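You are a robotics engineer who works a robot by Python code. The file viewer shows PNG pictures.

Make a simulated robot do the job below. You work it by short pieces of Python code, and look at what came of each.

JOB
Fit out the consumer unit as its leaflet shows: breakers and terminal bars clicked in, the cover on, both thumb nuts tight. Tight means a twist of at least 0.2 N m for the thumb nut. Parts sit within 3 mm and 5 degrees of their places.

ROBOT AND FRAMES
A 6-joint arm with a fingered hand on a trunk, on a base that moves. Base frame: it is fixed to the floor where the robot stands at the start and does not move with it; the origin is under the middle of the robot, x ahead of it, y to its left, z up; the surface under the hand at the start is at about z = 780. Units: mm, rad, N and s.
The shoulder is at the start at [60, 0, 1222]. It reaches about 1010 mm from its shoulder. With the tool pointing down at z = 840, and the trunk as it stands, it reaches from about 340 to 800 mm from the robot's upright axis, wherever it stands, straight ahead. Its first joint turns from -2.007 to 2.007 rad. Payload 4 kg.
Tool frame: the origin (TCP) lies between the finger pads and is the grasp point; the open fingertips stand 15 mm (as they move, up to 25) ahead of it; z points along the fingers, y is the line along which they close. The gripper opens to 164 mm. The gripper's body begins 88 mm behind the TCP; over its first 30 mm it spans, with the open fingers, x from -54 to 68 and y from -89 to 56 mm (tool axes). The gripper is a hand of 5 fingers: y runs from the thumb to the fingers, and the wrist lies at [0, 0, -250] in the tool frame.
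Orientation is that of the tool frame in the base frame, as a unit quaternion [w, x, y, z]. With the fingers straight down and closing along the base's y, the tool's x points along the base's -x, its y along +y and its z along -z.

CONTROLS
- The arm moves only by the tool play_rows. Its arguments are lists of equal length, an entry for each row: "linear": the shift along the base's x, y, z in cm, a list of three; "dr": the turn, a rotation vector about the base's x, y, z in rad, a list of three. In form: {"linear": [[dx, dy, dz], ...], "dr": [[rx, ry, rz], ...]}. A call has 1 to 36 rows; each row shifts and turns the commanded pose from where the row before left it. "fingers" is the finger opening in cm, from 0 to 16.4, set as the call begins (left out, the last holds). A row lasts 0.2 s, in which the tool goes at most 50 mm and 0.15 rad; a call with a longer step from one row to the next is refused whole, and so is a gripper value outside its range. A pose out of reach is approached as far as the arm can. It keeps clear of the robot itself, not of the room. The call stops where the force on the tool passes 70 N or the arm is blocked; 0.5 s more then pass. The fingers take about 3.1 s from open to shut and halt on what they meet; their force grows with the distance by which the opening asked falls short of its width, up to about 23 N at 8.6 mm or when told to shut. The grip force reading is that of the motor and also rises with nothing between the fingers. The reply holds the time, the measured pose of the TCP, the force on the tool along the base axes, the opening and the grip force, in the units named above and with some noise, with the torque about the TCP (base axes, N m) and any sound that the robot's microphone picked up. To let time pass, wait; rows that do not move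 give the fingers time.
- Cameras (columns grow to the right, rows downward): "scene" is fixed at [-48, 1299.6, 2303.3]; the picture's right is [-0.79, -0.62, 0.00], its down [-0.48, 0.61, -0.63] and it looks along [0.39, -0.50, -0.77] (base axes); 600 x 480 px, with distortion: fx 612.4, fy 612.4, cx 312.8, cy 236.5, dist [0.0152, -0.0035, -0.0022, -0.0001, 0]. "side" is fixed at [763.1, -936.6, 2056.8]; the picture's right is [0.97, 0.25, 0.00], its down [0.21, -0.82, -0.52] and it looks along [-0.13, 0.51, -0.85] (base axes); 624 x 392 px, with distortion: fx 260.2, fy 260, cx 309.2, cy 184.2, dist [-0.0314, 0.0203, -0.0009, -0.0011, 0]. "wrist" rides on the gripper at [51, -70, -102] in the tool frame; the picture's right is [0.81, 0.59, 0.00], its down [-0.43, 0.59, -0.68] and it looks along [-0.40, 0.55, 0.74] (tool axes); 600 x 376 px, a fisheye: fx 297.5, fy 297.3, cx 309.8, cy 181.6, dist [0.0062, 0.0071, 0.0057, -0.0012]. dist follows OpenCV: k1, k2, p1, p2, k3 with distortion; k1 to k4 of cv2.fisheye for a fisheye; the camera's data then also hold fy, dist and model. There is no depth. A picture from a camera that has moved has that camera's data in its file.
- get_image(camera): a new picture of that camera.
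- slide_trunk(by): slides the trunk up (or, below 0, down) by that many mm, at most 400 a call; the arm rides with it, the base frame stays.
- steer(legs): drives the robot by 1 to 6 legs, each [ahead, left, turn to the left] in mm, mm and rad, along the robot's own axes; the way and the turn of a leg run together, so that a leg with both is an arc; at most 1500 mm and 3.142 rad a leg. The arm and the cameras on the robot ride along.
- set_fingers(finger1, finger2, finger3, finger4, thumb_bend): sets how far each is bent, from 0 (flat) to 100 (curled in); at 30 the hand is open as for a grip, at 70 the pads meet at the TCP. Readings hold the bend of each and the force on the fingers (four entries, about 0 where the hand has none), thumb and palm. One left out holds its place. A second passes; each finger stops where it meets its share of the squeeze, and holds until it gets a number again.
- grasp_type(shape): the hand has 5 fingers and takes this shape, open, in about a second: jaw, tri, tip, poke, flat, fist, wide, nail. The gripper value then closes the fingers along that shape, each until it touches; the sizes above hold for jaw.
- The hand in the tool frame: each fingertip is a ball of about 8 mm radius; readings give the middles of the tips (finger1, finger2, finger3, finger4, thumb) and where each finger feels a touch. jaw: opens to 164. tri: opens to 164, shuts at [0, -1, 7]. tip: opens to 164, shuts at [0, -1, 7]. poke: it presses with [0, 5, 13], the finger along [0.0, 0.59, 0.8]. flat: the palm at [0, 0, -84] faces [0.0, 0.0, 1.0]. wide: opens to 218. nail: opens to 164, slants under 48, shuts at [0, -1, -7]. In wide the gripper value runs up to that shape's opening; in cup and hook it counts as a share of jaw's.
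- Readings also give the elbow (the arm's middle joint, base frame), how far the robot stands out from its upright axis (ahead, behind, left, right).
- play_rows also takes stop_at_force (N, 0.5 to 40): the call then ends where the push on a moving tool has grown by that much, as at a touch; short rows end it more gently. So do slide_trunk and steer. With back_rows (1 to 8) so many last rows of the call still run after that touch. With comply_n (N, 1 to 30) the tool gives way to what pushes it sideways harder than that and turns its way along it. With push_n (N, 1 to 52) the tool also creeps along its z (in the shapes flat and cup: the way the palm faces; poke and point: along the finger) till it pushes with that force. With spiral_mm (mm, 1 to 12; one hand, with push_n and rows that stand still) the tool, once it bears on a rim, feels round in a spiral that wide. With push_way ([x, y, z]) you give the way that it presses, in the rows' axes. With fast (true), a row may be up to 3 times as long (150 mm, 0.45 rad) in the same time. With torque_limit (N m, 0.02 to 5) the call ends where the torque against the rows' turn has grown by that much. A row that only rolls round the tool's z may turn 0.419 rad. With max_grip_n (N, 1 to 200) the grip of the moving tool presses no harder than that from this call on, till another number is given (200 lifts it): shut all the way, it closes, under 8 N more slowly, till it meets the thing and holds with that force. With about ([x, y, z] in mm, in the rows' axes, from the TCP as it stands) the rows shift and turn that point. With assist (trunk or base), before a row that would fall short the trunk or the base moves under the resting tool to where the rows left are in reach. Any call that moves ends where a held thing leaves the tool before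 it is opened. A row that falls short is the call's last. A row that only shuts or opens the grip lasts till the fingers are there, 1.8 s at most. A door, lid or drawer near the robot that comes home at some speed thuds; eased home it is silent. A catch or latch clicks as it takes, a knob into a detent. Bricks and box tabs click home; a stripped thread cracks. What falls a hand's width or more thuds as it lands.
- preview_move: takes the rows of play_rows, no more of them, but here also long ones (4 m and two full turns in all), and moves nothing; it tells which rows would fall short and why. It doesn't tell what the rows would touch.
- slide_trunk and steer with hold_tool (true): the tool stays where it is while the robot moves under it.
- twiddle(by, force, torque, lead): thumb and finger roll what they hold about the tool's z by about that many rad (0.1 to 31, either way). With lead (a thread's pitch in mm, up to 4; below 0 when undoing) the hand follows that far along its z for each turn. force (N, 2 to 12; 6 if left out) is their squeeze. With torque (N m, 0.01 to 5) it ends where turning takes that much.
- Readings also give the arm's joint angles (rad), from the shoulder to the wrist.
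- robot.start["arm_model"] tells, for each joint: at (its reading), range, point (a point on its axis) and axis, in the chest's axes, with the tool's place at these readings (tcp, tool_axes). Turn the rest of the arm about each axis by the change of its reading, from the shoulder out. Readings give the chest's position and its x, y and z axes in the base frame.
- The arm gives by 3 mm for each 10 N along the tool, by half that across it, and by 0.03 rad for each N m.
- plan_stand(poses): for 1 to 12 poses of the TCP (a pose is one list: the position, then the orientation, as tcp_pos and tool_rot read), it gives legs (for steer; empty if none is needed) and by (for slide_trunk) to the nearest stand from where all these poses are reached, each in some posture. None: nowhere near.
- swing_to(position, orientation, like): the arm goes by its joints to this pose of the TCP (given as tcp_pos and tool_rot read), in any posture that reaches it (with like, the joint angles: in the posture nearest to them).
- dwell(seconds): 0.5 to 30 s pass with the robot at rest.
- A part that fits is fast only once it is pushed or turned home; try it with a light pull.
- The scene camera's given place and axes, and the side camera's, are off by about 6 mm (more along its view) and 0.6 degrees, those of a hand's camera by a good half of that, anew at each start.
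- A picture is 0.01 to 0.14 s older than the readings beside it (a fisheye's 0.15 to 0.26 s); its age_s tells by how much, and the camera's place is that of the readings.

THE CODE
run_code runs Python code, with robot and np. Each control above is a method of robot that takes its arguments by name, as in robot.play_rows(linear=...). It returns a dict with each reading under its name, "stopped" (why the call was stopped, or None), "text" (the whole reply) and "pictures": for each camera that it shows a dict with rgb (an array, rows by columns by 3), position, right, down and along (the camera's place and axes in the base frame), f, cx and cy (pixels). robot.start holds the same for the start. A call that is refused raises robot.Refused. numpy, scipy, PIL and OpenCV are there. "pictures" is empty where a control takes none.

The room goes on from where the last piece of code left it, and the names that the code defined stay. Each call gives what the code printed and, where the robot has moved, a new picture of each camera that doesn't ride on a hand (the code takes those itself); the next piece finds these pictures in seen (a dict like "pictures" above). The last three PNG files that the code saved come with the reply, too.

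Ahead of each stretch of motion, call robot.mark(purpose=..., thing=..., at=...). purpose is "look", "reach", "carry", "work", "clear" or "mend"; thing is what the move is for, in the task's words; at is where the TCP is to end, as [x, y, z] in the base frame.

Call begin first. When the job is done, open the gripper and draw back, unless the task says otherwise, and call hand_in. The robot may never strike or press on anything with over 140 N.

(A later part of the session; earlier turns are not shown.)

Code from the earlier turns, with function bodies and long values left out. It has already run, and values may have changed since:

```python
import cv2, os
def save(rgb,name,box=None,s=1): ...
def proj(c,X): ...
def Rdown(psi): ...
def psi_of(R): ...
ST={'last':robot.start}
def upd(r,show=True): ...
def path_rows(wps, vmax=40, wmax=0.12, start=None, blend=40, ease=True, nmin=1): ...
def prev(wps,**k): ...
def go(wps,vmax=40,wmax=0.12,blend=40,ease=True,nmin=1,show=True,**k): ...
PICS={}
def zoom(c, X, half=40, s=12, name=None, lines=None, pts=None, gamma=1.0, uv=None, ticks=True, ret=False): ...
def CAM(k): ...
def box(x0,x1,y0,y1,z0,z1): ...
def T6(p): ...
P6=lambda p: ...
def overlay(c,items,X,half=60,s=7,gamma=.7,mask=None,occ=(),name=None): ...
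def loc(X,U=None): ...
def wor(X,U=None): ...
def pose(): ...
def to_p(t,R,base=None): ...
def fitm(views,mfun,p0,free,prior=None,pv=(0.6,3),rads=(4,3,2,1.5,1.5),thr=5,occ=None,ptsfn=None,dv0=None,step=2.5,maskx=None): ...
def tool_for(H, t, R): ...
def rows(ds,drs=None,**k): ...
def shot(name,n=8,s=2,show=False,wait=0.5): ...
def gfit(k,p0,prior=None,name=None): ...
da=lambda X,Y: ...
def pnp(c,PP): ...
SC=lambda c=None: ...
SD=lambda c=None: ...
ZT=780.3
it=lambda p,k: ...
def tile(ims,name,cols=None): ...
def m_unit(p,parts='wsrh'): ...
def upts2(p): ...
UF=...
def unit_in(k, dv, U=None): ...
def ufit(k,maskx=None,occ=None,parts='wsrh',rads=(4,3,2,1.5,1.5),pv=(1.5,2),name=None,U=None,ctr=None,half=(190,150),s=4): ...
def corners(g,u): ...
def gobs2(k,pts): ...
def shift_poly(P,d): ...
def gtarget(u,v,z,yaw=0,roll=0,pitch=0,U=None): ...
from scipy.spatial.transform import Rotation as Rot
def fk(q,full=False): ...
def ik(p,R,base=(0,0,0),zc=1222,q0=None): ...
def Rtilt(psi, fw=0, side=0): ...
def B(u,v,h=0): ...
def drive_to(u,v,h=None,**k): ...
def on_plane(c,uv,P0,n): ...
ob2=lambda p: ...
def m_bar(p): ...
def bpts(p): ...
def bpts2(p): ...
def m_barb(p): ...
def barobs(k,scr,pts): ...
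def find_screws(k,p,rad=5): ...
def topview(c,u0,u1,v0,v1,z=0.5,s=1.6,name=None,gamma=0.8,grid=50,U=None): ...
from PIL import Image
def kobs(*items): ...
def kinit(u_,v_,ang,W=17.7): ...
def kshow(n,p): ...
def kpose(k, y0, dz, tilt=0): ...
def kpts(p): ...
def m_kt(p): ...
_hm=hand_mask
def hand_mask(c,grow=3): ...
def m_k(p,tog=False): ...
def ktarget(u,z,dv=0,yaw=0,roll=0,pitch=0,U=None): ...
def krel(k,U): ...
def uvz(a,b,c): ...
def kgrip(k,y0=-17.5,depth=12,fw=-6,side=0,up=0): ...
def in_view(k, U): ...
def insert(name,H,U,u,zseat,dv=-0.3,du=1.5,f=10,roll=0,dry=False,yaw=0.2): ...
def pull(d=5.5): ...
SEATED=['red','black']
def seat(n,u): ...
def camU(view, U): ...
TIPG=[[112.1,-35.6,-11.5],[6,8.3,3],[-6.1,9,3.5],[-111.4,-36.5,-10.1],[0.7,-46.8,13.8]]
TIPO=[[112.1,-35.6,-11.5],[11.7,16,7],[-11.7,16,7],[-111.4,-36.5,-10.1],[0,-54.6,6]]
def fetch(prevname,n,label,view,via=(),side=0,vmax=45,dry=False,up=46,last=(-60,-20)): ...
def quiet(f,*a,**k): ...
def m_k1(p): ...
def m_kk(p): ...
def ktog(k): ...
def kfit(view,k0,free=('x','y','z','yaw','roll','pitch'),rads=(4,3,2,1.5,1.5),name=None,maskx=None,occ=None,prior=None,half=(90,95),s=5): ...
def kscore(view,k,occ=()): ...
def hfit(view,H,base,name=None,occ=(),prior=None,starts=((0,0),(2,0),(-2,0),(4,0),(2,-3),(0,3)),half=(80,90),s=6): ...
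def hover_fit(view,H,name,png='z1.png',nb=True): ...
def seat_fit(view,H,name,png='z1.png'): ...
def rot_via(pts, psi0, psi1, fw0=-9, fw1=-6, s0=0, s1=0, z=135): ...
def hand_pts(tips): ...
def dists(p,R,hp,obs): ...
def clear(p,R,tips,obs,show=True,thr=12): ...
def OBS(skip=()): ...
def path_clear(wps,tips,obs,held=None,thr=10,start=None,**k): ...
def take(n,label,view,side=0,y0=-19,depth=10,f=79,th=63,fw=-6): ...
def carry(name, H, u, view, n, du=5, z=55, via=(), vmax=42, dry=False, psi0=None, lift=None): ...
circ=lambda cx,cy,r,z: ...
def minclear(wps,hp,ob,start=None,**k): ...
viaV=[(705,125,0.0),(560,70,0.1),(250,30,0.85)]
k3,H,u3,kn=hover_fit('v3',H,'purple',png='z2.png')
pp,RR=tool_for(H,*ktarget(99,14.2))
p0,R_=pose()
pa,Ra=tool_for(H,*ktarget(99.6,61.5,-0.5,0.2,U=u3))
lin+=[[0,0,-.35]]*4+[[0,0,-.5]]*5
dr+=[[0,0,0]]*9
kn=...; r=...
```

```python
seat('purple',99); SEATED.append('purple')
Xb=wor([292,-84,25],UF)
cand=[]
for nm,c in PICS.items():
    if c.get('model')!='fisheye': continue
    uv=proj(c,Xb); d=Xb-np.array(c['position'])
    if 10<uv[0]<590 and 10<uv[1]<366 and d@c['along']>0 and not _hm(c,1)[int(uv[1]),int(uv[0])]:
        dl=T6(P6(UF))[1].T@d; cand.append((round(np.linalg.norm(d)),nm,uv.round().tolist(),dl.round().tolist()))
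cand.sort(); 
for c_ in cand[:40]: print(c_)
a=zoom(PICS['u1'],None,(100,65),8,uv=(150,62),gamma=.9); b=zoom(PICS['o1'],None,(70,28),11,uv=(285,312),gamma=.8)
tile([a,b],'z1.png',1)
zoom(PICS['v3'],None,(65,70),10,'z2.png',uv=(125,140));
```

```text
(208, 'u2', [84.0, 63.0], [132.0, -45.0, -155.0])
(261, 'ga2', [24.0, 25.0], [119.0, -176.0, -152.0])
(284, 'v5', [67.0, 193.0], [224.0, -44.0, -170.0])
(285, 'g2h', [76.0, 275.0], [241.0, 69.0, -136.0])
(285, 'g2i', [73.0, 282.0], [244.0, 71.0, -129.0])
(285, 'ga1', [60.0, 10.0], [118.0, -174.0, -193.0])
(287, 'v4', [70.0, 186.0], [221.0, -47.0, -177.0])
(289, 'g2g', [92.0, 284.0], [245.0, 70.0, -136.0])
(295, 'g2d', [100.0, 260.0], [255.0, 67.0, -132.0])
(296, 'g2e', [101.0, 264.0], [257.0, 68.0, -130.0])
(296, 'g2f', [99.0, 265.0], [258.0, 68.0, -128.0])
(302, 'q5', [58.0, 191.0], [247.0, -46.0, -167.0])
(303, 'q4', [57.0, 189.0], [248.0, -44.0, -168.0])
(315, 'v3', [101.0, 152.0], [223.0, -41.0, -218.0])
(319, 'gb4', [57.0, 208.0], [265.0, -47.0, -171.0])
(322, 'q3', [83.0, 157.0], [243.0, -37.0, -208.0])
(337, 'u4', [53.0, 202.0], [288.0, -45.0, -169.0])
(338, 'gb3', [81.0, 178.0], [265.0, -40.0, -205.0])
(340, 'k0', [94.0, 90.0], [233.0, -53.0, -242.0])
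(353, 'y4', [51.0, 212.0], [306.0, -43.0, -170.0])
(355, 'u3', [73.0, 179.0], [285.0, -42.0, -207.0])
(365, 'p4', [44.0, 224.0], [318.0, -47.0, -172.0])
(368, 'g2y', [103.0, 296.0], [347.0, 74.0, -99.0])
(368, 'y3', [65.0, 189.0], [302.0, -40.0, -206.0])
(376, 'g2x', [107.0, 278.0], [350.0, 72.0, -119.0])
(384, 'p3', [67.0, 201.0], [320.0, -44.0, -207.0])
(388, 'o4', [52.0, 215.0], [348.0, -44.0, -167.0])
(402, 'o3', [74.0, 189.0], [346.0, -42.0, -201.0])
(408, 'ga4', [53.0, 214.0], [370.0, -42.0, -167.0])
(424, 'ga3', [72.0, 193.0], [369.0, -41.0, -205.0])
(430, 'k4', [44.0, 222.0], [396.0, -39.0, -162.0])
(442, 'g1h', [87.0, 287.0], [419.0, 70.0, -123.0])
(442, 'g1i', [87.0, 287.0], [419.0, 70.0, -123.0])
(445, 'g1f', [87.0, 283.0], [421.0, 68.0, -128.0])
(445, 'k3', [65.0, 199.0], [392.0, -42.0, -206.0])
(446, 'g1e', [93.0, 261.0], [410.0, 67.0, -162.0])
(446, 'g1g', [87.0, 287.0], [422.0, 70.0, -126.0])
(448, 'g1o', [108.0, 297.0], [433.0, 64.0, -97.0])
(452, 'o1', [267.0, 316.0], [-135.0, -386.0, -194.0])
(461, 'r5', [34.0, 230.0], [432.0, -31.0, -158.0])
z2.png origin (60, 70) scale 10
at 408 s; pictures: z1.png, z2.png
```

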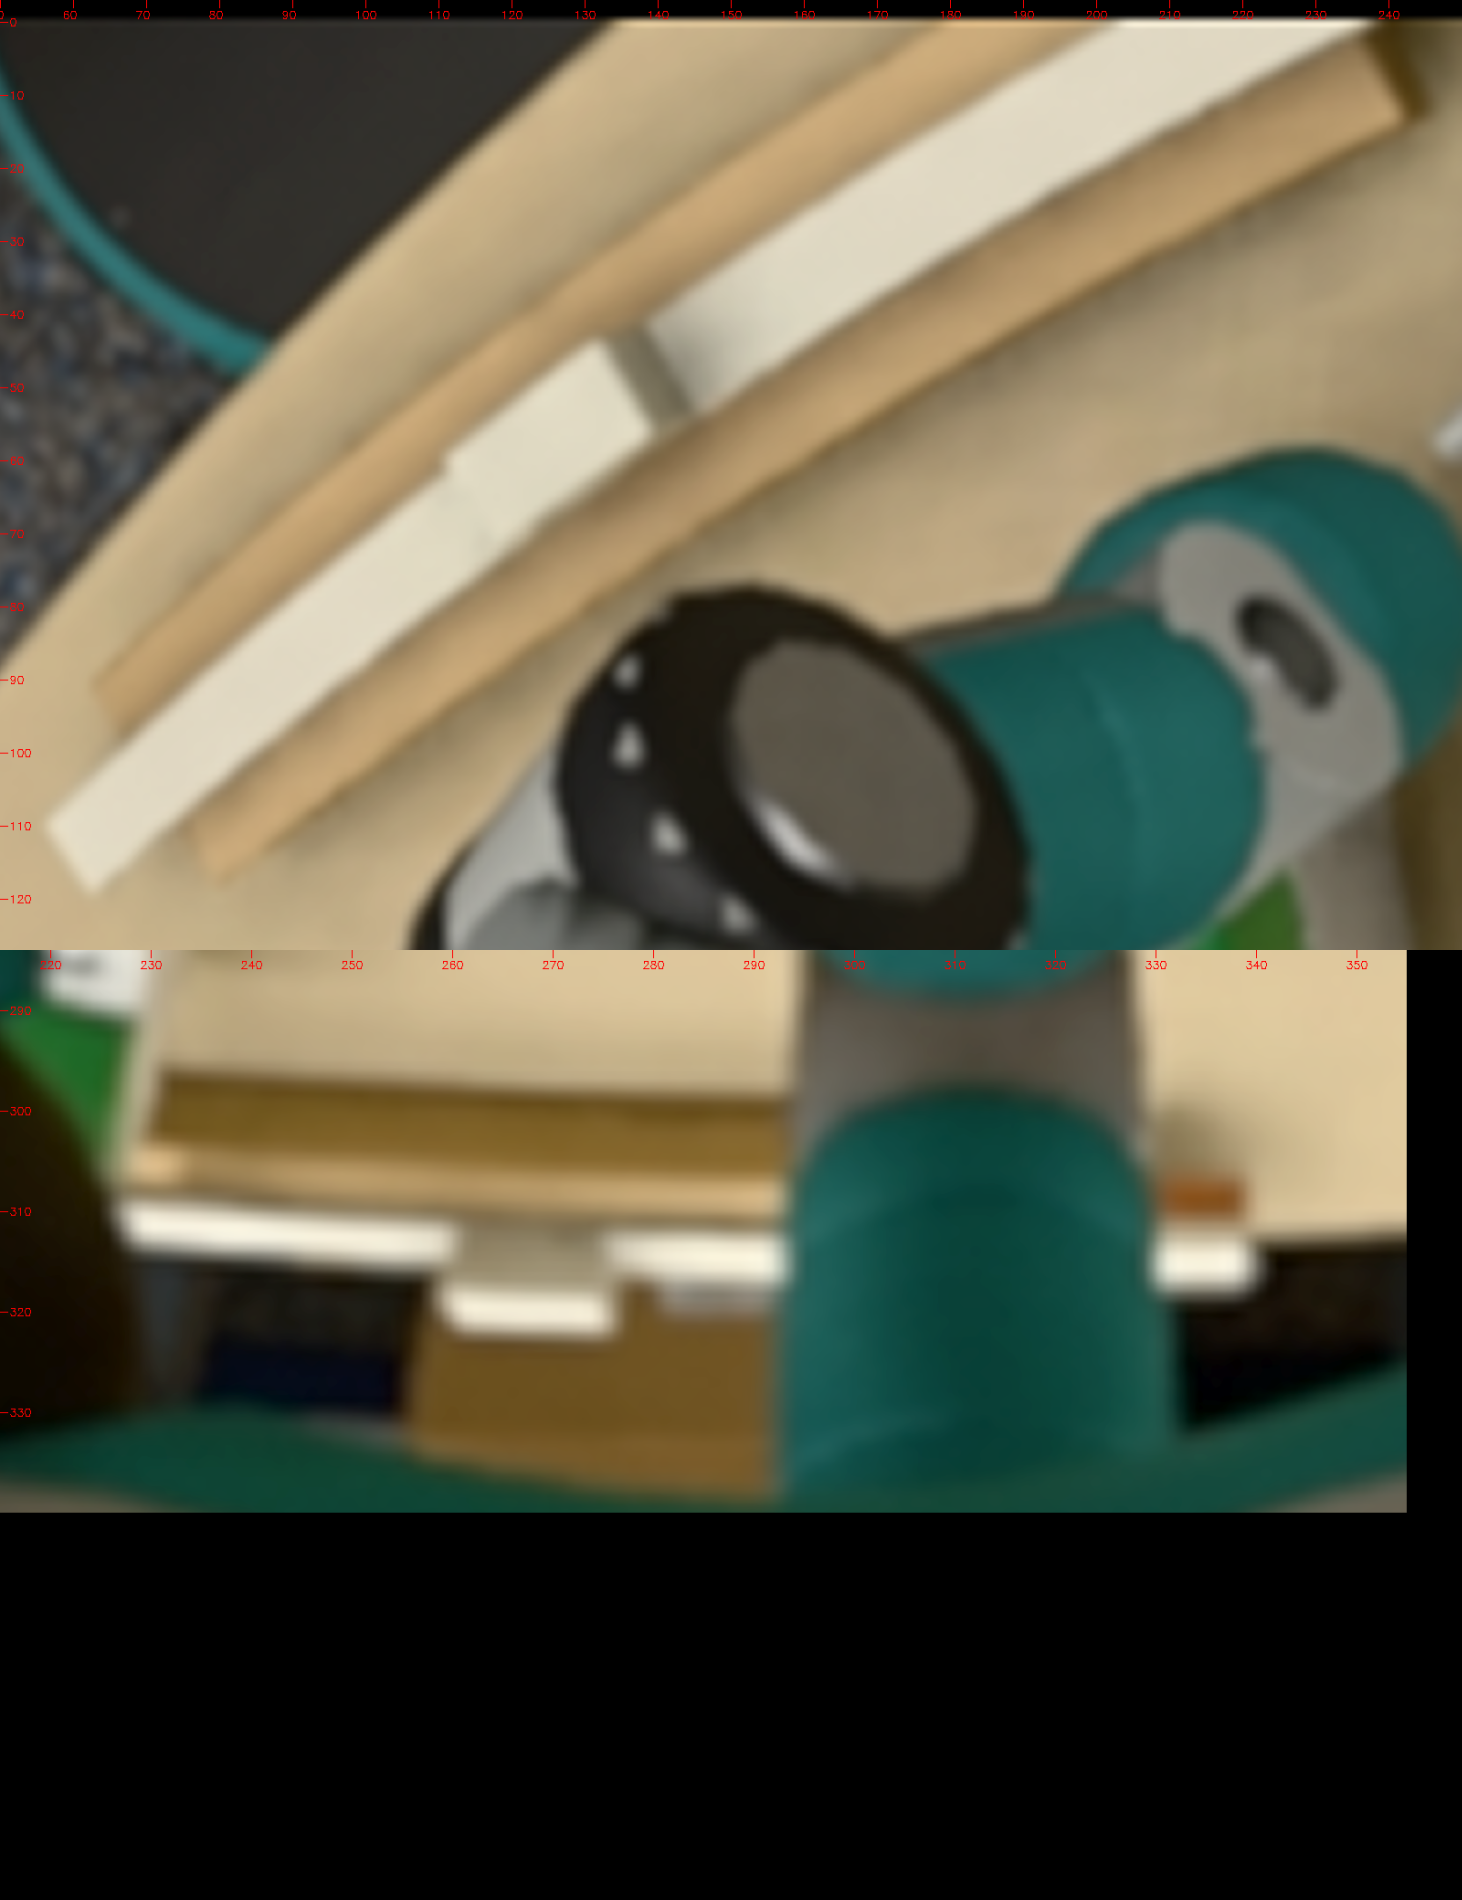

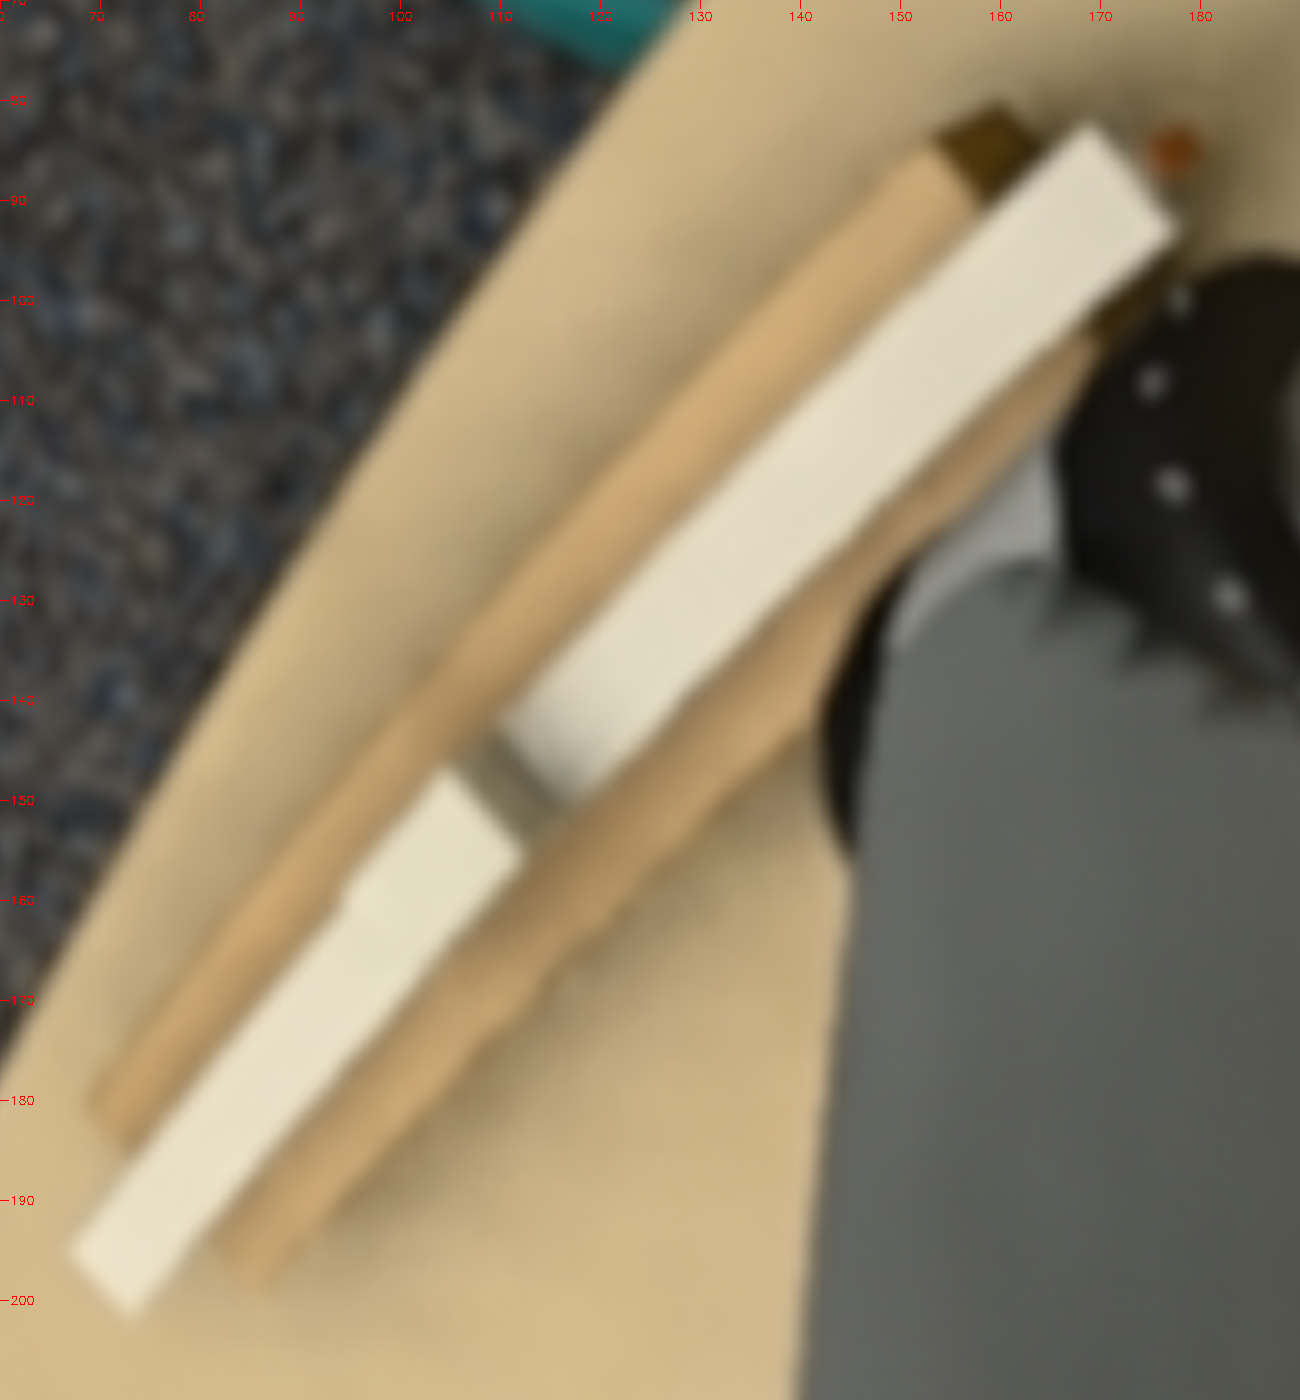

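```python
ims=[zoom(PICS[v_],wor([240,-80,15],UF),(55,48),8,gamma=.8) for v_ in('g2h','g2d','v5','q5')]
tile(ims,'z1.png',2)
print([k for k in PICS])
```

```text
['w1', 'w2', 'w3', 'g1a', 'w0', 'g1b', 'g1c', 'g1d', 'g1e', 'g1f', 'g1g', 'g1h', 'g1i', 'g1j', 'g1k', 'g1l', 'g1m', 'g1n', 'g1o', 'g2a', 'g2b', 'g2c', 'g2d', 'g2e', 'g2f', 'g2g', 'g2h', 'g2i', 'g2j', 'g2k', 'g2l', 'g2m', 'g2n', 'g2o', 'g2p', 'g2q', 'g2r', 'g2s', 'g2t', 'g2u', 'g2v', 'g2w', 'g2x', 'g2y', 'g2z', 'g3a', 'g3b', 'g3c', 'g3d', 'g3e', 'g3f', 'g3g', 'g3h', 'g3i', 'g3j', 'g3k', 'g3l', 'g3m', 'g3n', 'g3o', 'g3p', 'g3q', 'g3r', 'b1a', 'b1b', 'b1c', 'b1d', 'b1e', 'b1f', 'b1g', 'b1h', 'b1i', 'k0', 'b2a', 'b2b', 'b2c', 'k1', 'b2d', 'b2e', 'b2f', 'b2g', 'b2h', 'r1a', 'r1b', 'r2', 'r3', 'r4', 'r5', 'r6', 'k2', 'k3', 'k4', 'ga1', 'ga2', 'ga3', 'ga4', 'o1', 'o2', 'o3', 'o4', 'p1', 'p2', 'p3', 'p4', 'y1', 'y2', 'y3', 'y4', 'u1', 'u2', 'u3', 'u4', 'gb1', 'gb2', 'gb3', 'gb4', 'q0', 'q1', 'q2', 'q3', 'q4', 'q5', 'v1', 'v2', 'v3', 'v4', 'v5']
at 408 s; pictures: z1.png
```

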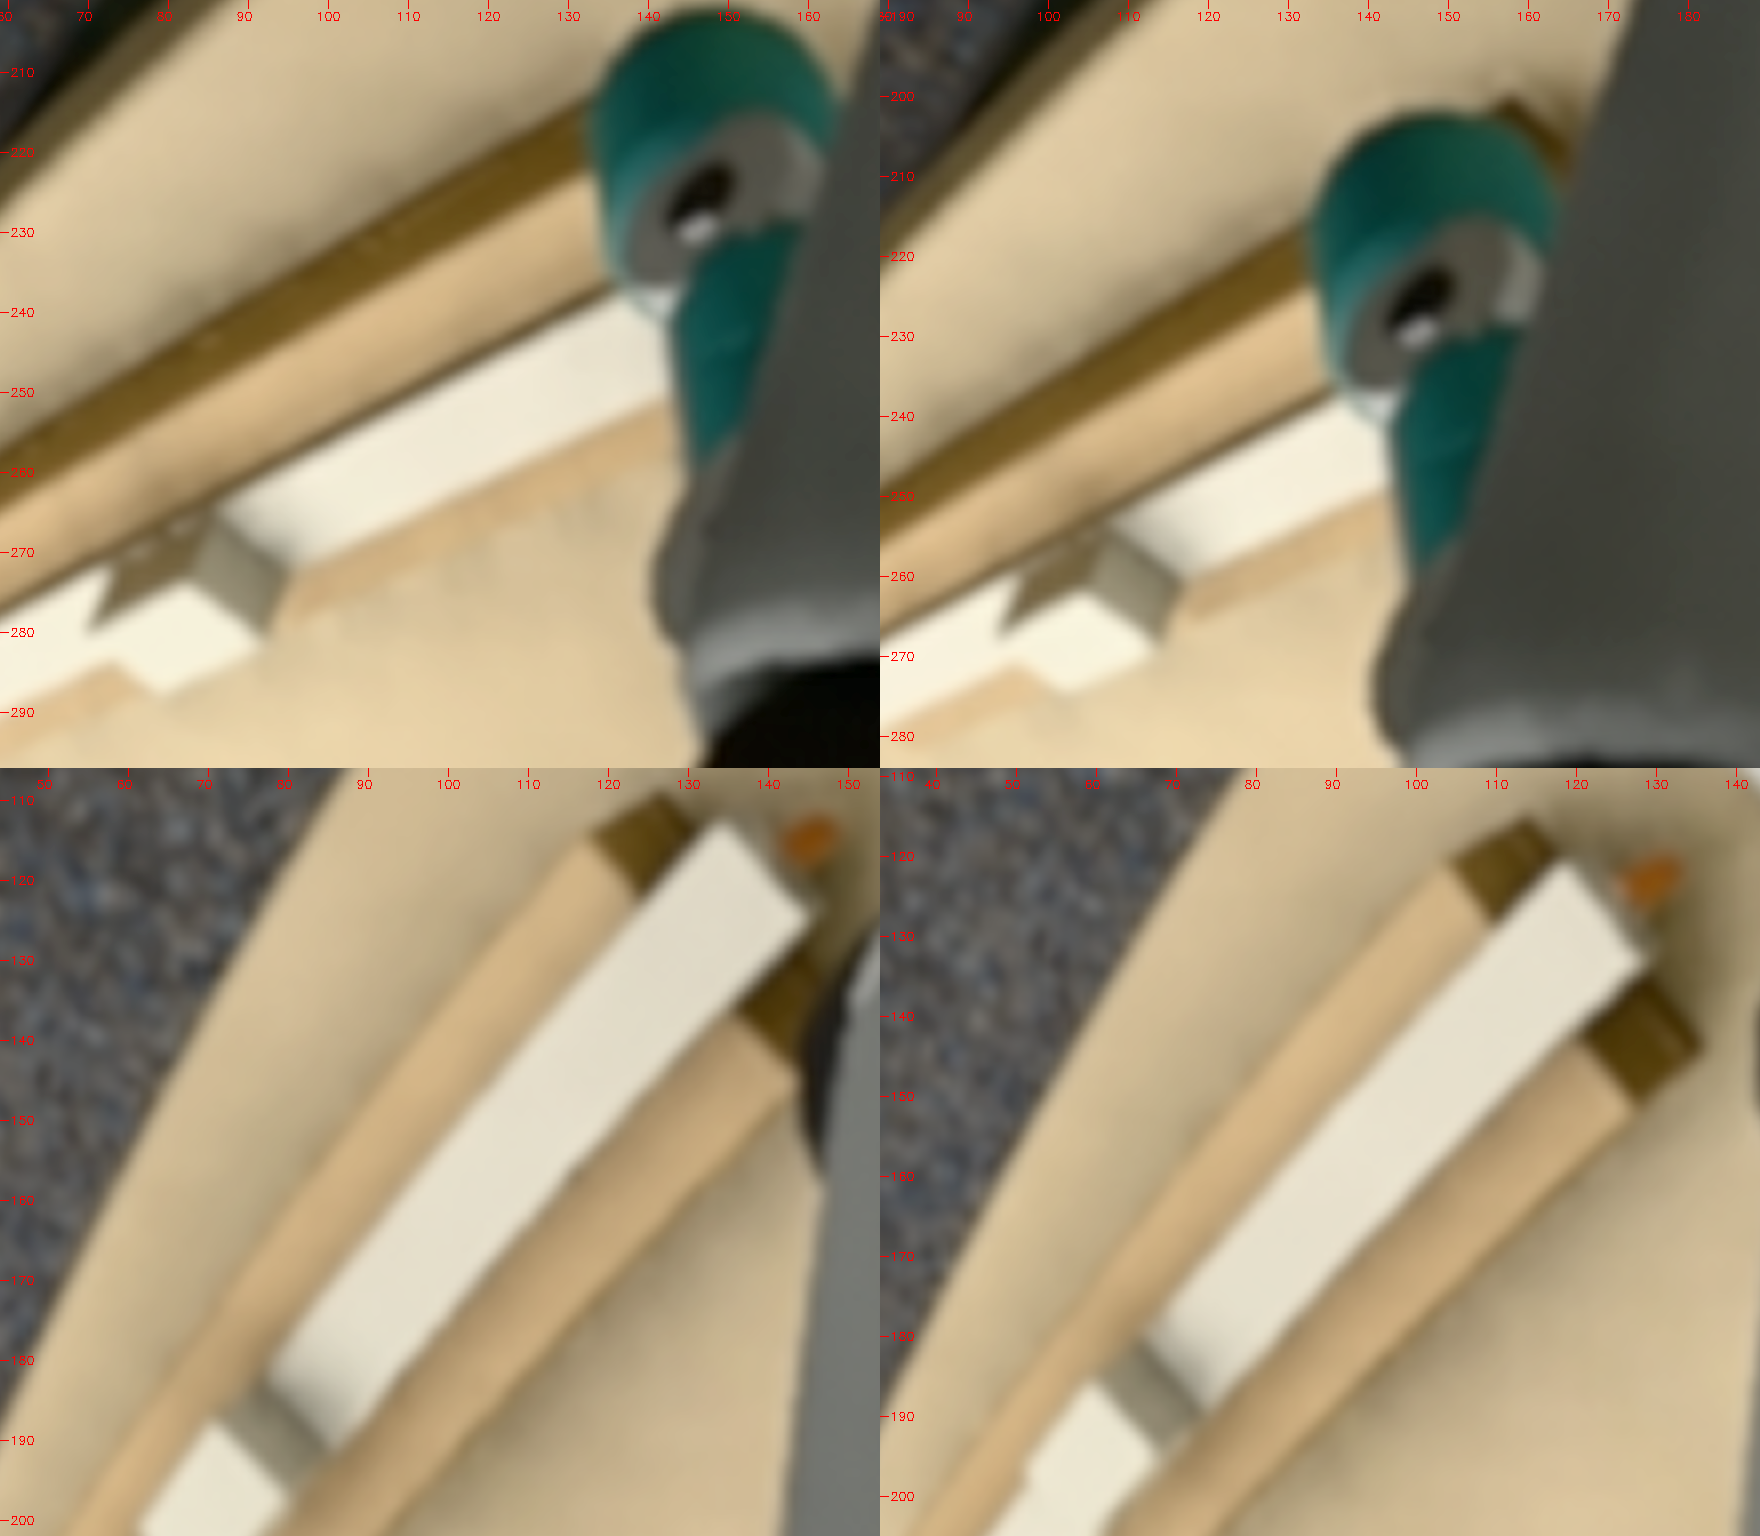

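```python
def bb_pts(p):
    L,W,H,l,w,h=p['L']/2,p['W']/2,p['H'],p['l']/2,p['w']/2,p['H']+p['h']; d={}
    for sx,a in((1,'L'),(-1,'R')):      # local x points left, local y points to the front
        for sy,b in((1,'F'),(-1,'B')):
            d['s'+a+b]=(sx*L,sy*W,H); d['t'+a+b]=(sx*l,sy*w,h); d['b'+a+b]=(sx*l,sy*w,H)
        d['c'+a]=(sx*p['Lb']/2,0,-p['D'])
    return d
def m_bus(p,holder=False):
    B_=[box(-p['L']/2,p['L']/2,-p['W']/2,p['W']/2,0,p['H']),box(-p['l']/2,p['l']/2,-p['w']/2,p['w']/2,p['H'],p['H']+p['h']),box(-p['Lb']/2,p['Lb']/2,-p['t']/2,p['t']/2,-p['D'],0)]
    if holder:
        zb=ZT-p['z']
        B_+=[box(p['hx']-p['hl']/2,p['hx']+p['hl']/2,p['hy']+2,p['hy']+p['hw']/2,zb,0),box(p['hx']-p['hl']/2,p['hx']+p['hl']/2,p['hy']-p['hw']/2,p['hy']-2,zb,0)]
    return B_
OB={'v3':dict(sLF=(168.8,81.7),sLB=(178.3,93),sRF=(66.8,195),sRB=(73.3,202.3),tLF=(104.3,146),tLB=(112.7,155.5),bLF=(109.7,141.8),bLB=(118,151),cL=(179.5,83.5)),
'u1':dict(sRF=(56,109.7),sRB=(62.7,119.7),tLF=(132,42.7),tLB=(139.5,56),tRF=(110.3,60.3),bLF=(138,40.3),bLB=(145.3,53.3)),
'v5':dict(sLF=(134.3,111.7),sLB=(145.5,124.3),tLF=(71,187),tLB=(80.3,197.3),bLF=(77,181.7),bLB=(86.5,192),cL=(148,113)),
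'g2h':dict(tLF=(82.5,274),tLB=(92.5,282),tRF=(70,280),tRB=(79.5,288.3),bLF=(86,265),bLB=(96,273),bRF=(73.3,271.5)),
'o1':dict(tLB=(258.7,316.7),tRB=(276,318),bLB=(260.3,311.3),bRB=(275.3,312),sRB=(340,312.3),cR=(339,306.5))}
X=wor([292,-84,16],UF)
bus=dict(x=X[0],y=X[1],z=X[2],yaw=UF['yaw']+180-4.6,roll=0,pitch=0,L=212,W=12,H=4,l=26,w=12,h=12,Lb=210,t=2.5,D=10,hx=0,hy=0,hl=190,hw=34)
ptsf=lambda p:[(v,bb_pts(p)[n],uv) for v,d in OB.items() for n,uv in d.items()]
views=list(OB)
bus,dv,C=fitm(views,m_bus,bus,['x','y','z','yaw','L','W','l','w','h','Lb','D'],prior=dict(L=20,l=10),pv=(1.5,3),rads=(0,),ptsfn=ptsf)
print(loc([bus['x'],bus['y'],bus['z']],UF),bus['yaw']-UF['yaw']-180)
bus,dv,C=fitm(views,lambda p:m_bus(p,True),bus,['x','y','z','yaw','L','W','H','l','w','h','hx','hy','hl','hw'],prior=dict(L=20,l=10,hl=20),pv=(1.5,3),rads=(4,3,2,1.5,1.5),ptsfn=ptsf,dv0=dv)
print(loc([bus['x'],bus['y'],bus['z']],UF),bus['yaw']-UF['yaw']-180)
Xc=[bus['x'],bus['y'],bus['z']]
tile([overlay(C[0],[(m_bus(bus,True),P6(bus))],wor([265,-82,16],UF),(70,70),6,.8),overlay(C[1],[(m_bus(bus,True),P6(bus))],Xc,(90,70),6,.8),overlay(C[3],[(m_bus(bus,True),P6(bus))],Xc,(70,50),6,.8),overlay(C[4],[(m_bus(bus,True),P6(bus))],Xc,(90,50),6,.8)],'z1.png',2)
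```

```text
n [] cost 8.0 x=407.95(0.93) y=-192.47(1.21) z=796.39(1.32) yaw=71.63(0.21) L=211.59(1.44) W=12.28(0.64) l=23.75(0.64) w=11.85(0.40) h=9.75(0.47) Lb=209.74(2.14) D=10.27(1.56)
    v3 [ 0.13 -0.16  0.02  0.24 -0.07  0.36]
    u1 [ 0.32  0.44  0.14  0.24 -0.04  0.01]
    v5 [-0.53 -0.63  0.16 -0.05  0.49 -0.07]
    g2h [-0.09  0.29 -0.24 -0.26 -0.   -0.19]
    o1 [ 0.17  0.05 -0.09 -0.29  0.03 -0.28]
[291.77 -83.8   16.58] -4.172409065538801
n [137, 318, 244, 205, 154] cost 32.9 x=407.73(0.86) y=-192.21(1.03) z=795.66(0.53) yaw=71.40(0.12) L=211.48(1.33) W=11.48(0.17) H=4.81(0.43) l=23.62(0.72) w=11.56(0.41) h=10.04(0.40) hx=1.67(0.81) hy=0.06(0.15) hl=181.83(1.56) hw=30.52(0.31)
    v3 [ 0.03  0.03  0.15  0.13  0.33 -0.28]
    u1 [-0.1   0.57  0.29 -0.14 -0.45  0.27]
    v5 [-0.42 -0.05  0.53  0.34  0.23  0.48]
    g2h [ 0.29 -0.48 -0.31  0.01 -0.06 -0.63]
    o1 [ 0.21 -0.07 -0.36 -1.13 -0.23 -0.4 ]
[291.57 -84.08  15.85] -4.401244872138534
at 408 s; pictures: z1.png
```

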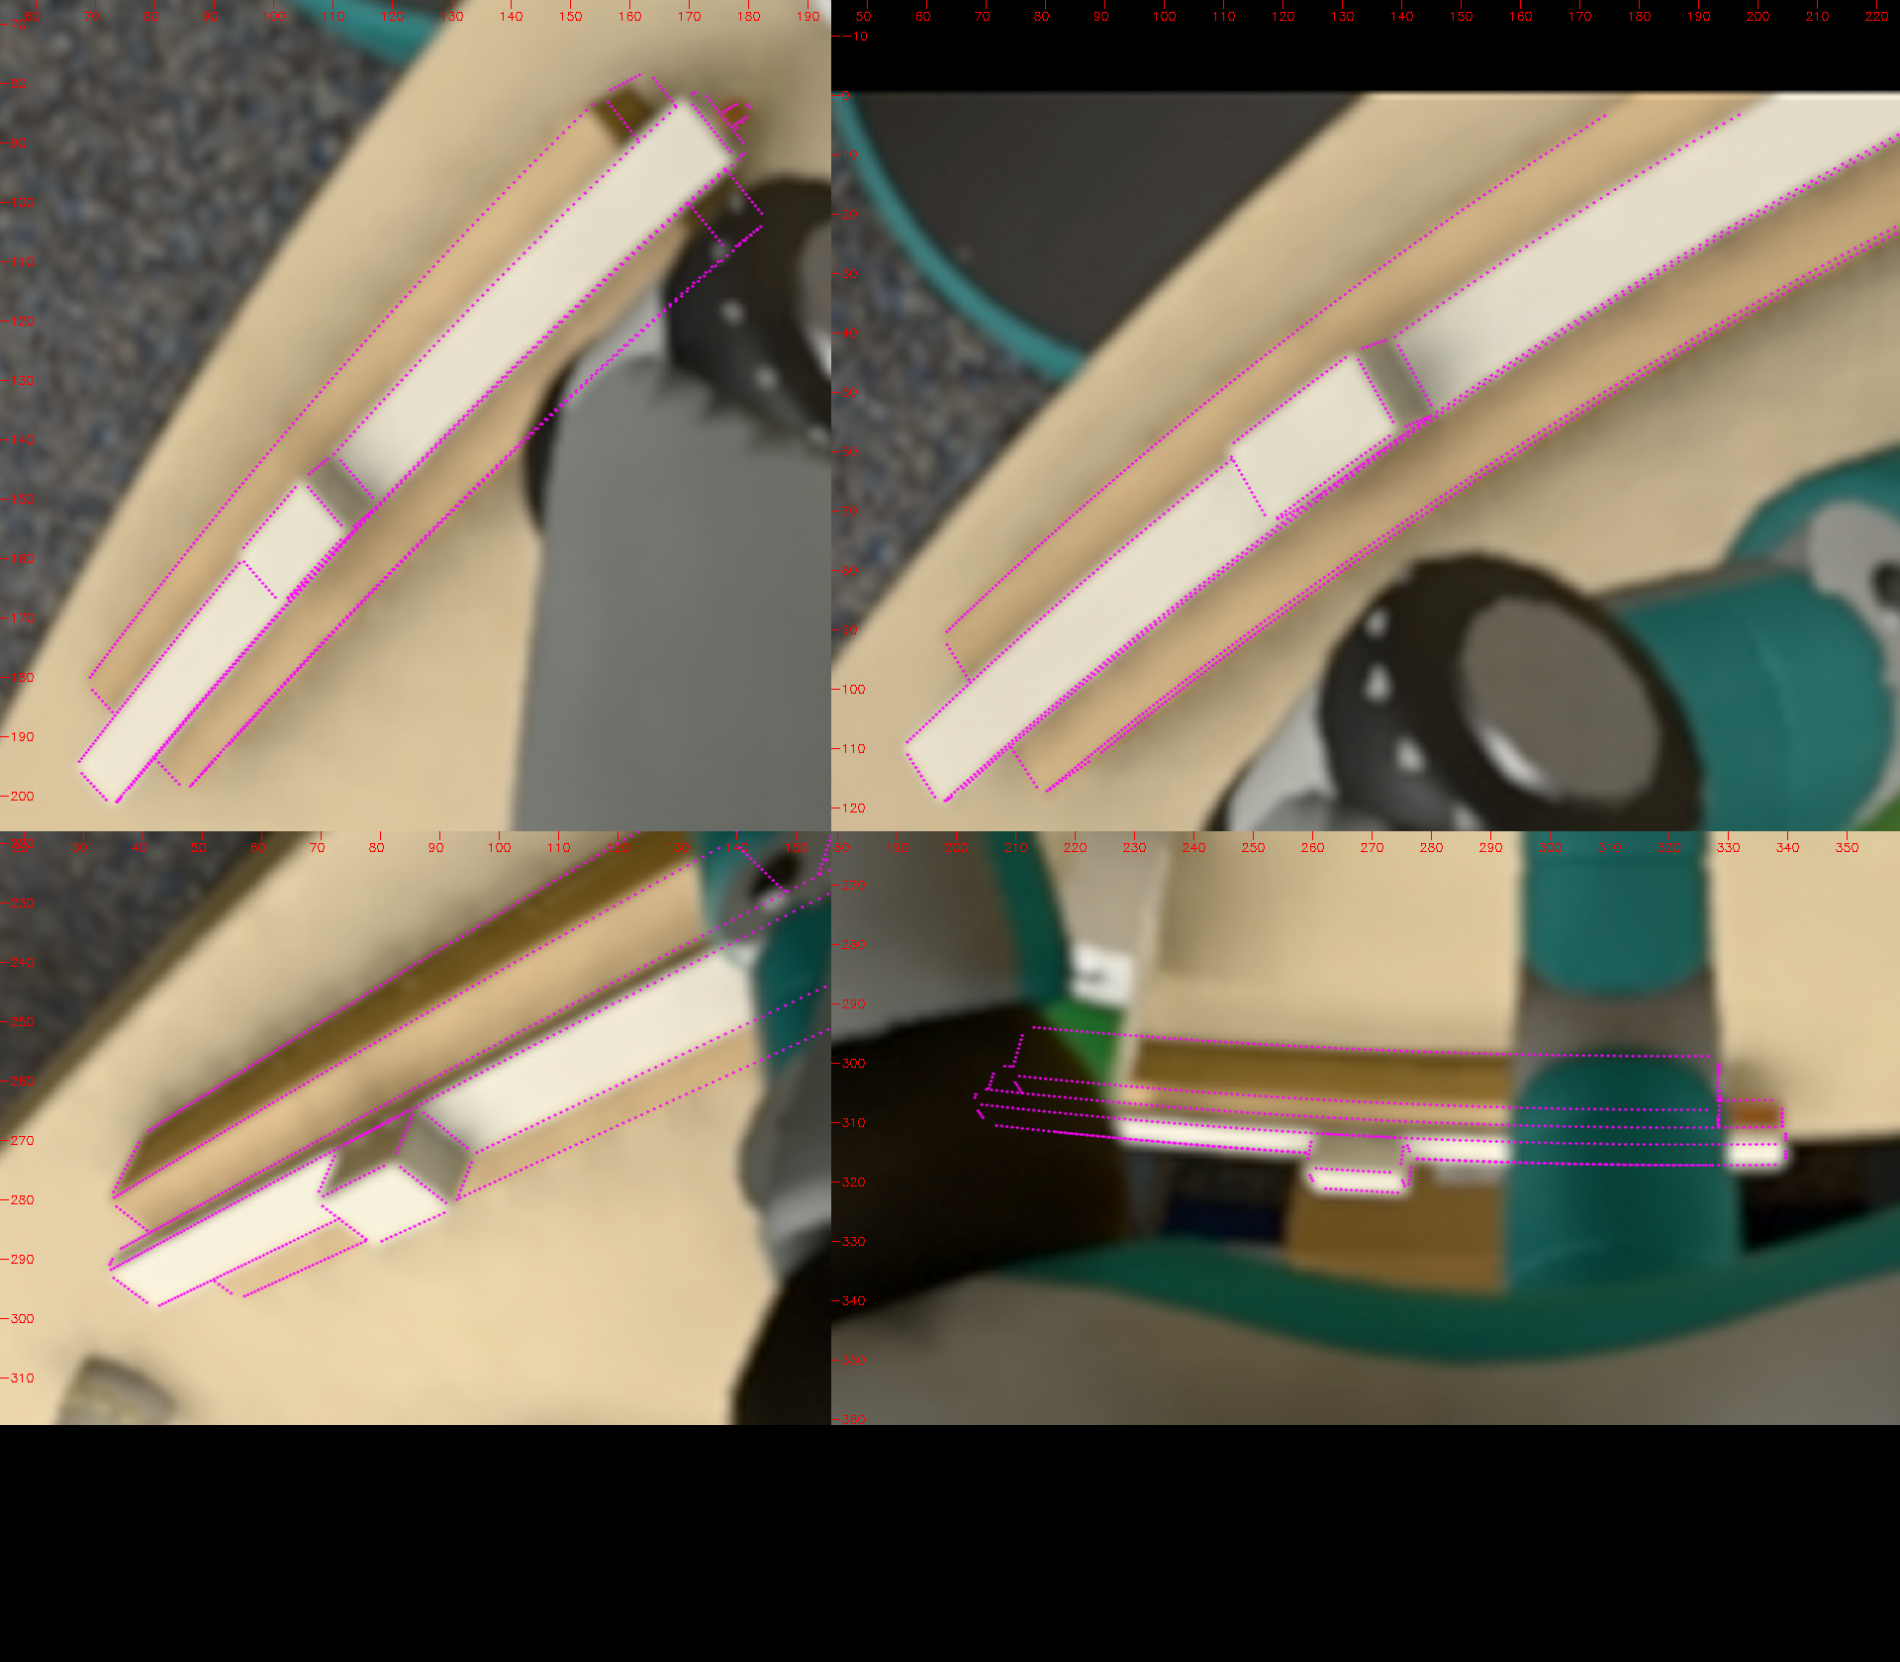

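```python
def rect(c,k,x0,x1,y0,y1,z,s=14,gamma=.8):
    c=CAM(c); t,R=T6(P6(k)); ys=np.arange(y1,y0,-1/s); xs=np.arange(x1,x0,-1/s)
    Y,X=np.meshgrid(ys,xs); P=np.stack([X,Y,np.full_like(X,z)],-1).reshape(-1,3)@R.T+t
    uv=proj(c,P).reshape(*X.shape,2).astype(np.float32); im=cv2.remap(c['rgb'],uv[...,0],uv[...,1],cv2.INTER_CUBIC)
    im=np.ascontiguousarray((255*(im/255.)**gamma).astype(np.uint8))
    for x in range(int(np.ceil(x0/2)*2),int(x1),2):
        a=int((x1-x)*s); cv2.line(im,(0,a),(10,a),(255,0,0),1); cv2.putText(im,str(x),(12,a+4),0,.4,(255,0,0),1)
    return im
ims=[]
for v_,kk_ in(('ga1',kfit('ga1',kinit(233.2,111.7,73),free=('x','y','z','yaw'),rads=(2,1.5,1.5))),('o1',kfit('o1',kinit(395.6,241.6,296.7),free=('x','y','z','yaw'),rads=(2,1.5,1.5))),('v1',kfit('v1',kinit(701.9,283.6,345.3),free=('x','y','z','yaw'),rads=(2,1.5,1.5)))):
    ims.append(rect(v_,kk_,-46,-18,-14,14,43.5,20))
tile(ims,'z1.png')
k_=kfit('v5',kn,free=('x','y','z','yaw'),rads=(0,))
Image.fromarray(rect('v5',kn,-46,-18,-28,40,43.5,22)).save('z2.png')
```

```text
n [276] cost 10.3 x=611.87(0.12) y=-183.96(0.35) z=779.96(0.88) yaw=-30.97(0.39)
    ga1 [-0.  0.  0. -0. -0. -0.]
n [232] cost 7.1 x=697.78(0.27) y=-372.78(0.27) z=779.81(0.89) yaw=192.57(0.39)
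    o1 [ 0. -0.  0. -0. -0. -0.]
n [230] cost 7.8 x=663.44(0.34) y=-680.24(0.13) z=780.10(0.90) yaw=241.11(0.37)
    v1 [ 0.  0.  0. -0. -0. -0.]
n [] cost 0.0 x=533.99(5.00) y=-6.09(5.00) z=793.25(3.00) yaw=-13.13(5.00)
    v5 [0. 0. 0. 0. 0. 0.]
at 408 s; pictures: z1.png, z2.png
```

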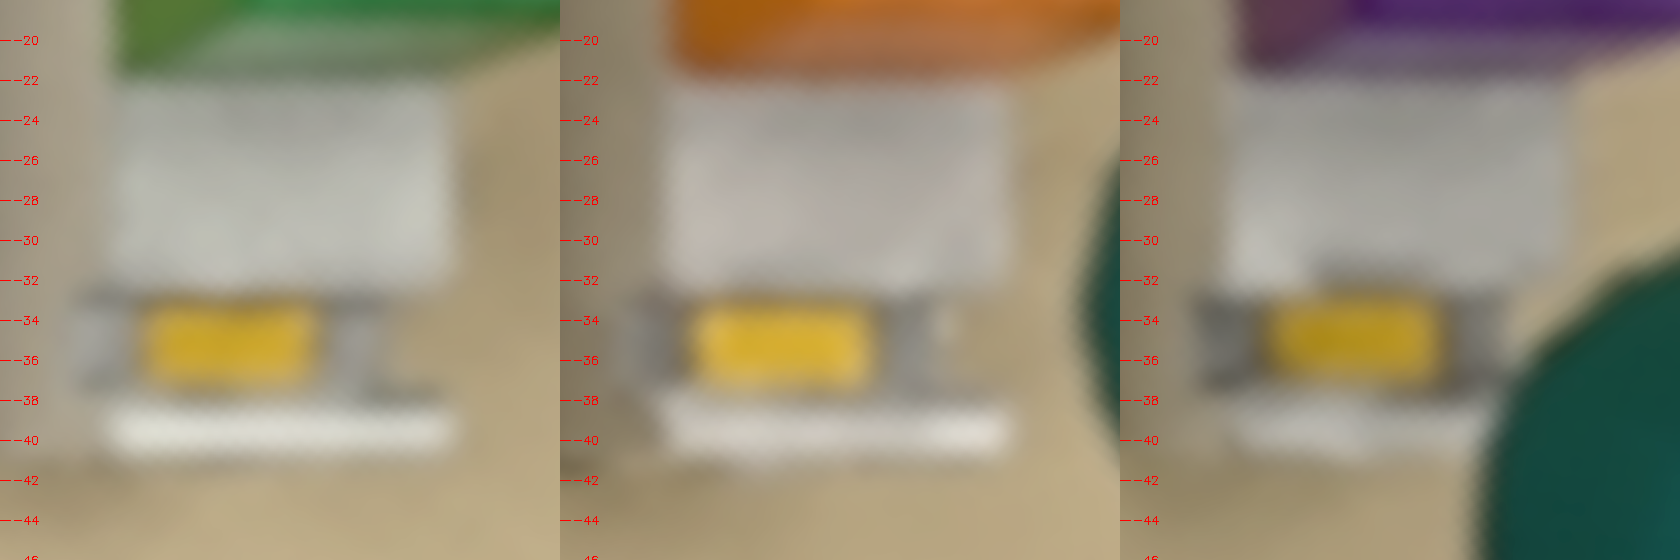

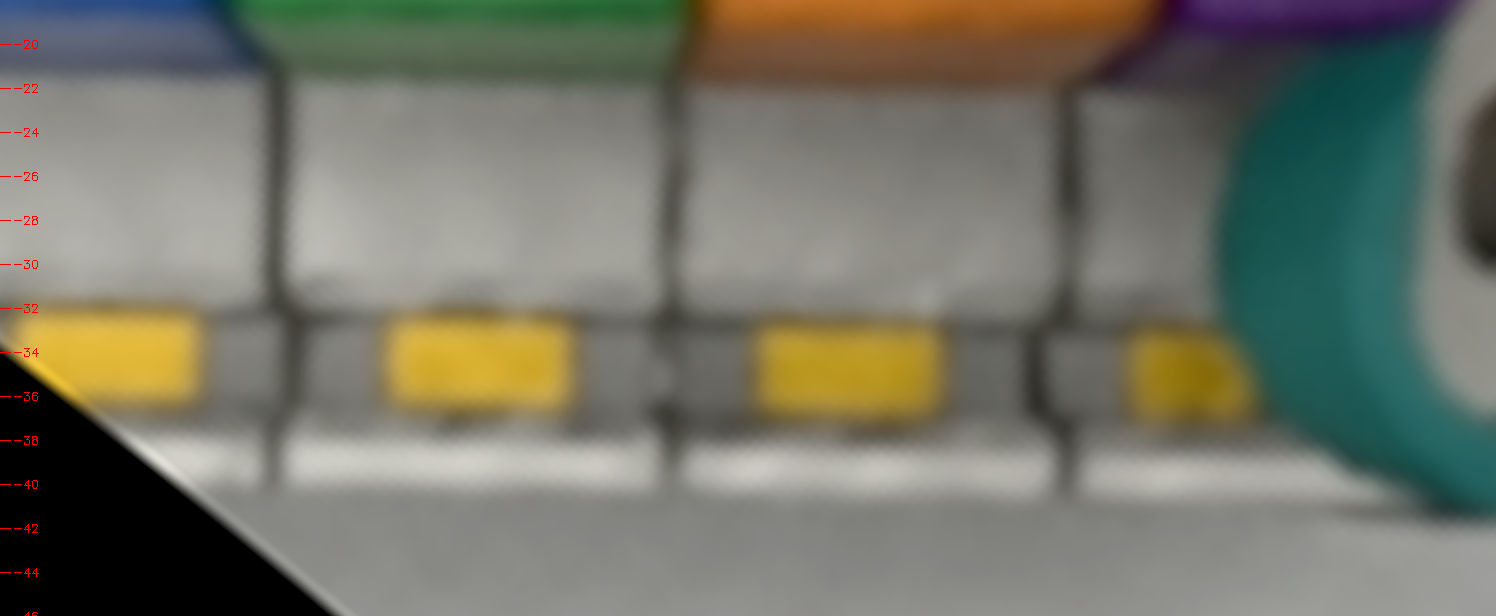

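```python
def btool(b,up=0,r=19,R=None):
    # vertical hand, thumb + finger 2 pinching the tab's ends; ball centres 8+up above the spine top
    R=Rdown(b['yaw']-108); c=np.array([b['x'],b['y'],b['z']+b['H']+8+up])
    return c-R@[0.294*r,-0.0955*r,7],R
p0,R_=pose(); l0=loc(p0,UF); pb,Rb=btool(bus,up=42); lb=loc(pb,UF); print(lb,psi_of(Rb))
w=[(wor([l0[0],l0[1],122],UF),None),(wor([l0[0]+45,l0[1]-8,130],UF),Rtilt(-96,-8,7)),(wor([lb[0]-30,lb[1]+10,112],UF),Rb),(pb,Rb)]
r=prev(w,vmax=40,blend=22,wmax=.135)
ob=OBS(['purple']); ob.pop('misc'); ob['bus']=(m_bus(bus,True),P6(bus))
path_clear(w,TIPO,ob,thr=25,vmax=40,blend=22,wmax=.135)
TIPB=[[112.1,-35.6,-11.5],[15.3,21,7],[-69,95,-11],[-111.4,-36.5,-10.1],[0,-26,7]]
clear(pb,Rb,TIPB,ob,thr=30); clear(btool(bus)[0],Rb,TIPB,ob,thr=30)
tb,Rt_=gtarget(0,-43.2,57.7); bs=to_p(tb,Rt_,bus); p,R=btool(bs); ob=OBS(); print('seat'); clear(p,R,[[112.1,-35.6,-11.5],[11.2,15.4,7],[-69,95,-11],[-111.4,-36.5,-10.1],[0,-19,7]],ob,thr=12);
```

```text
[292.02 -78.22  77.66] -36.601318732495486
14 rows: every row is in reach
fingertips at the last pose, as now bent (base frame): [[302.0, -158.0, 873.0], [415.0, -182.0, 857.0], [423.0, -193.0, 859.0], [482.0, -290.0, 872.0], [388.0, -231.0, 850.0]]
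path: [('greenB', 'f2', 16.1, 0), ('greenA', 'f1', 23.6, 0), ('orange1', 'f2', 3.1, 0), ('orange1', 'f3', 20.3, 0), ('orange1', 'th', 12.9, 0), ('orange2', 'f1', 19.6, 0), ('orange3', 'f1', 20.5, 0), ('unit', 'f2', 21.0, 0), ('unit', 'f3', 13.0, 0), ('unit', 'th', 24.6, 0)] of 14
clear: []
clear: [('bus', 'f2', 0.0), ('bus', 'th', 0.0)]
seat
clear: [('yellow', 'th', 4.8), ('blue', 'th', 9.7), ('black', 'f2', 9.6), ('greenA', 'f2', 4.8), ('orange2', 'f2', 4.8), ('orange3', 'th', 4.8)]
at 408 s; pictures: scene, side
```

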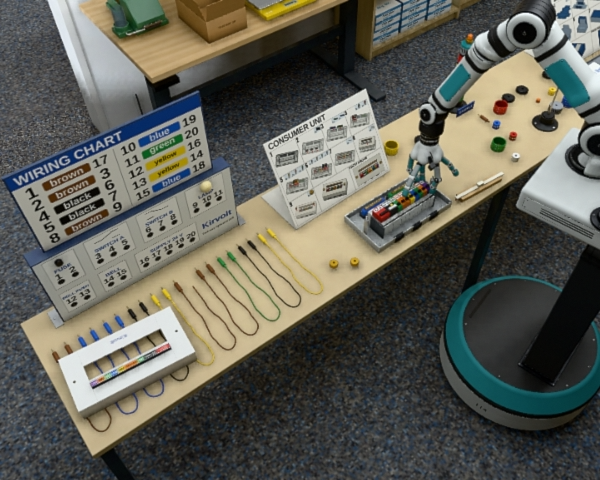

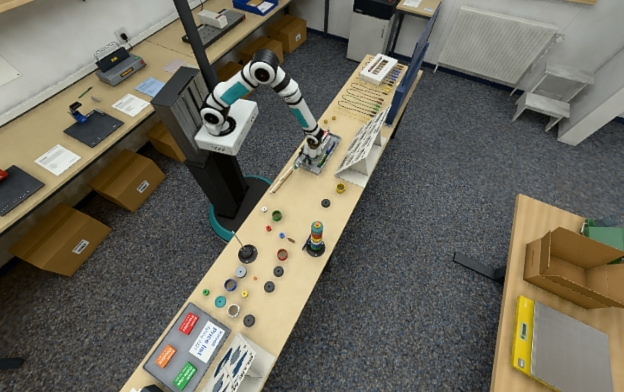

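```python
r=prev(w+[btool(bus,up=-3)],vmax=40,blend=22,wmax=.135)
if 'every row is in reach' in r['text']:
    robot.mark(purpose='clear',thing='purple breaker',at=(p0+[0,0,46]).round().tolist())
    r=upd(robot.set_fingers(finger2=61,finger3=62,thumb_bend=47))
    robot.mark(purpose='reach',thing='busbar',at=btool(bus)[0].round().tolist())
    r=go(w,vmax=40,blend=22,wmax=.135)
    r=upd(robot.set_fingers(finger3=0,thumb_bend=61))
    c=shot('s1',show=True); print(ST['last']['bend'],ST['last']['fingertips'])
```

```text
15 rows: every row is in reach
fingertips at the last pose, as now bent (base frame): [[303.0, -158.0, 828.0], [415.0, -183.0, 812.0], [423.0, -193.0, 814.0], [482.0, -290.0, 826.0], [388.0, -231.0, 805.0]]
t 409.3 tcp [544.9 -35.5 860.6] psi -105.8 z [-0.12  0.19 -0.97] F [-0.9 -0.2  0.6] M [ 0.   -0.01 -0.02] open 99.5 grip 0.0 ff [0.0, 0.0, 0.0, 0.1, 0.1, 0.1] stop None
   >> mean force: [-0.53, 0.44, -2.34]
t 412.4 tcp [ 412.7 -193.4  858. ] psi -36.7 z [-0.01  0.   -1.  ] F [ 1.  -0.3 -0.2] M [-0.02  0.   -0.01] open 99.5 grip 0.0 ff [0.0, 0.1, 0.0, 0.0, 0.1, 0.0] stop None
   >> joints allow a turn about the tool's z of: [4.014, -1.92]
t 413.7 tcp [ 411.8 -193.4  856.5] psi -36.7 z [-0.01 -0.   -1.  ] F [0.3 0.3 0.3] M [-0.01  0.   -0.01] open 98.3 grip 0.0 ff [0.0, 0.0, 0.0, 0.0, 0.0, 0.0] stop None
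   >> mean force: [0.21, -0.12, -0.04]
t 414.2 tcp [ 411.8 -193.4  856.5] psi -36.7 z [-0.01 -0.   -1.  ] F [-1.2 -0.6  0.1] M [-0.04 -0.02 -0.04] open 98.3 grip 0.0 ff [0.0, 0.1, 0.0, 0.0, 0.0, 0.0] stop None
   >> mean force: [-0.38, 0.16, -0.05]
s1 rest tcp [ 412.47 -194.58  855.96] psi -36.85 z [-4.1 -0.1]
[1.0, 61.0, 28.0, 5.0, 61.0] [[112.1, -35.6, -11.5], [14.5, 22.2, 5.0], [-53.6, 75.1, 4.9], [-111.4, -36.5, -10.1], [-0.3, -26.8, 7.5]]
at 414 s; pictures: scene, side, s1.png
```

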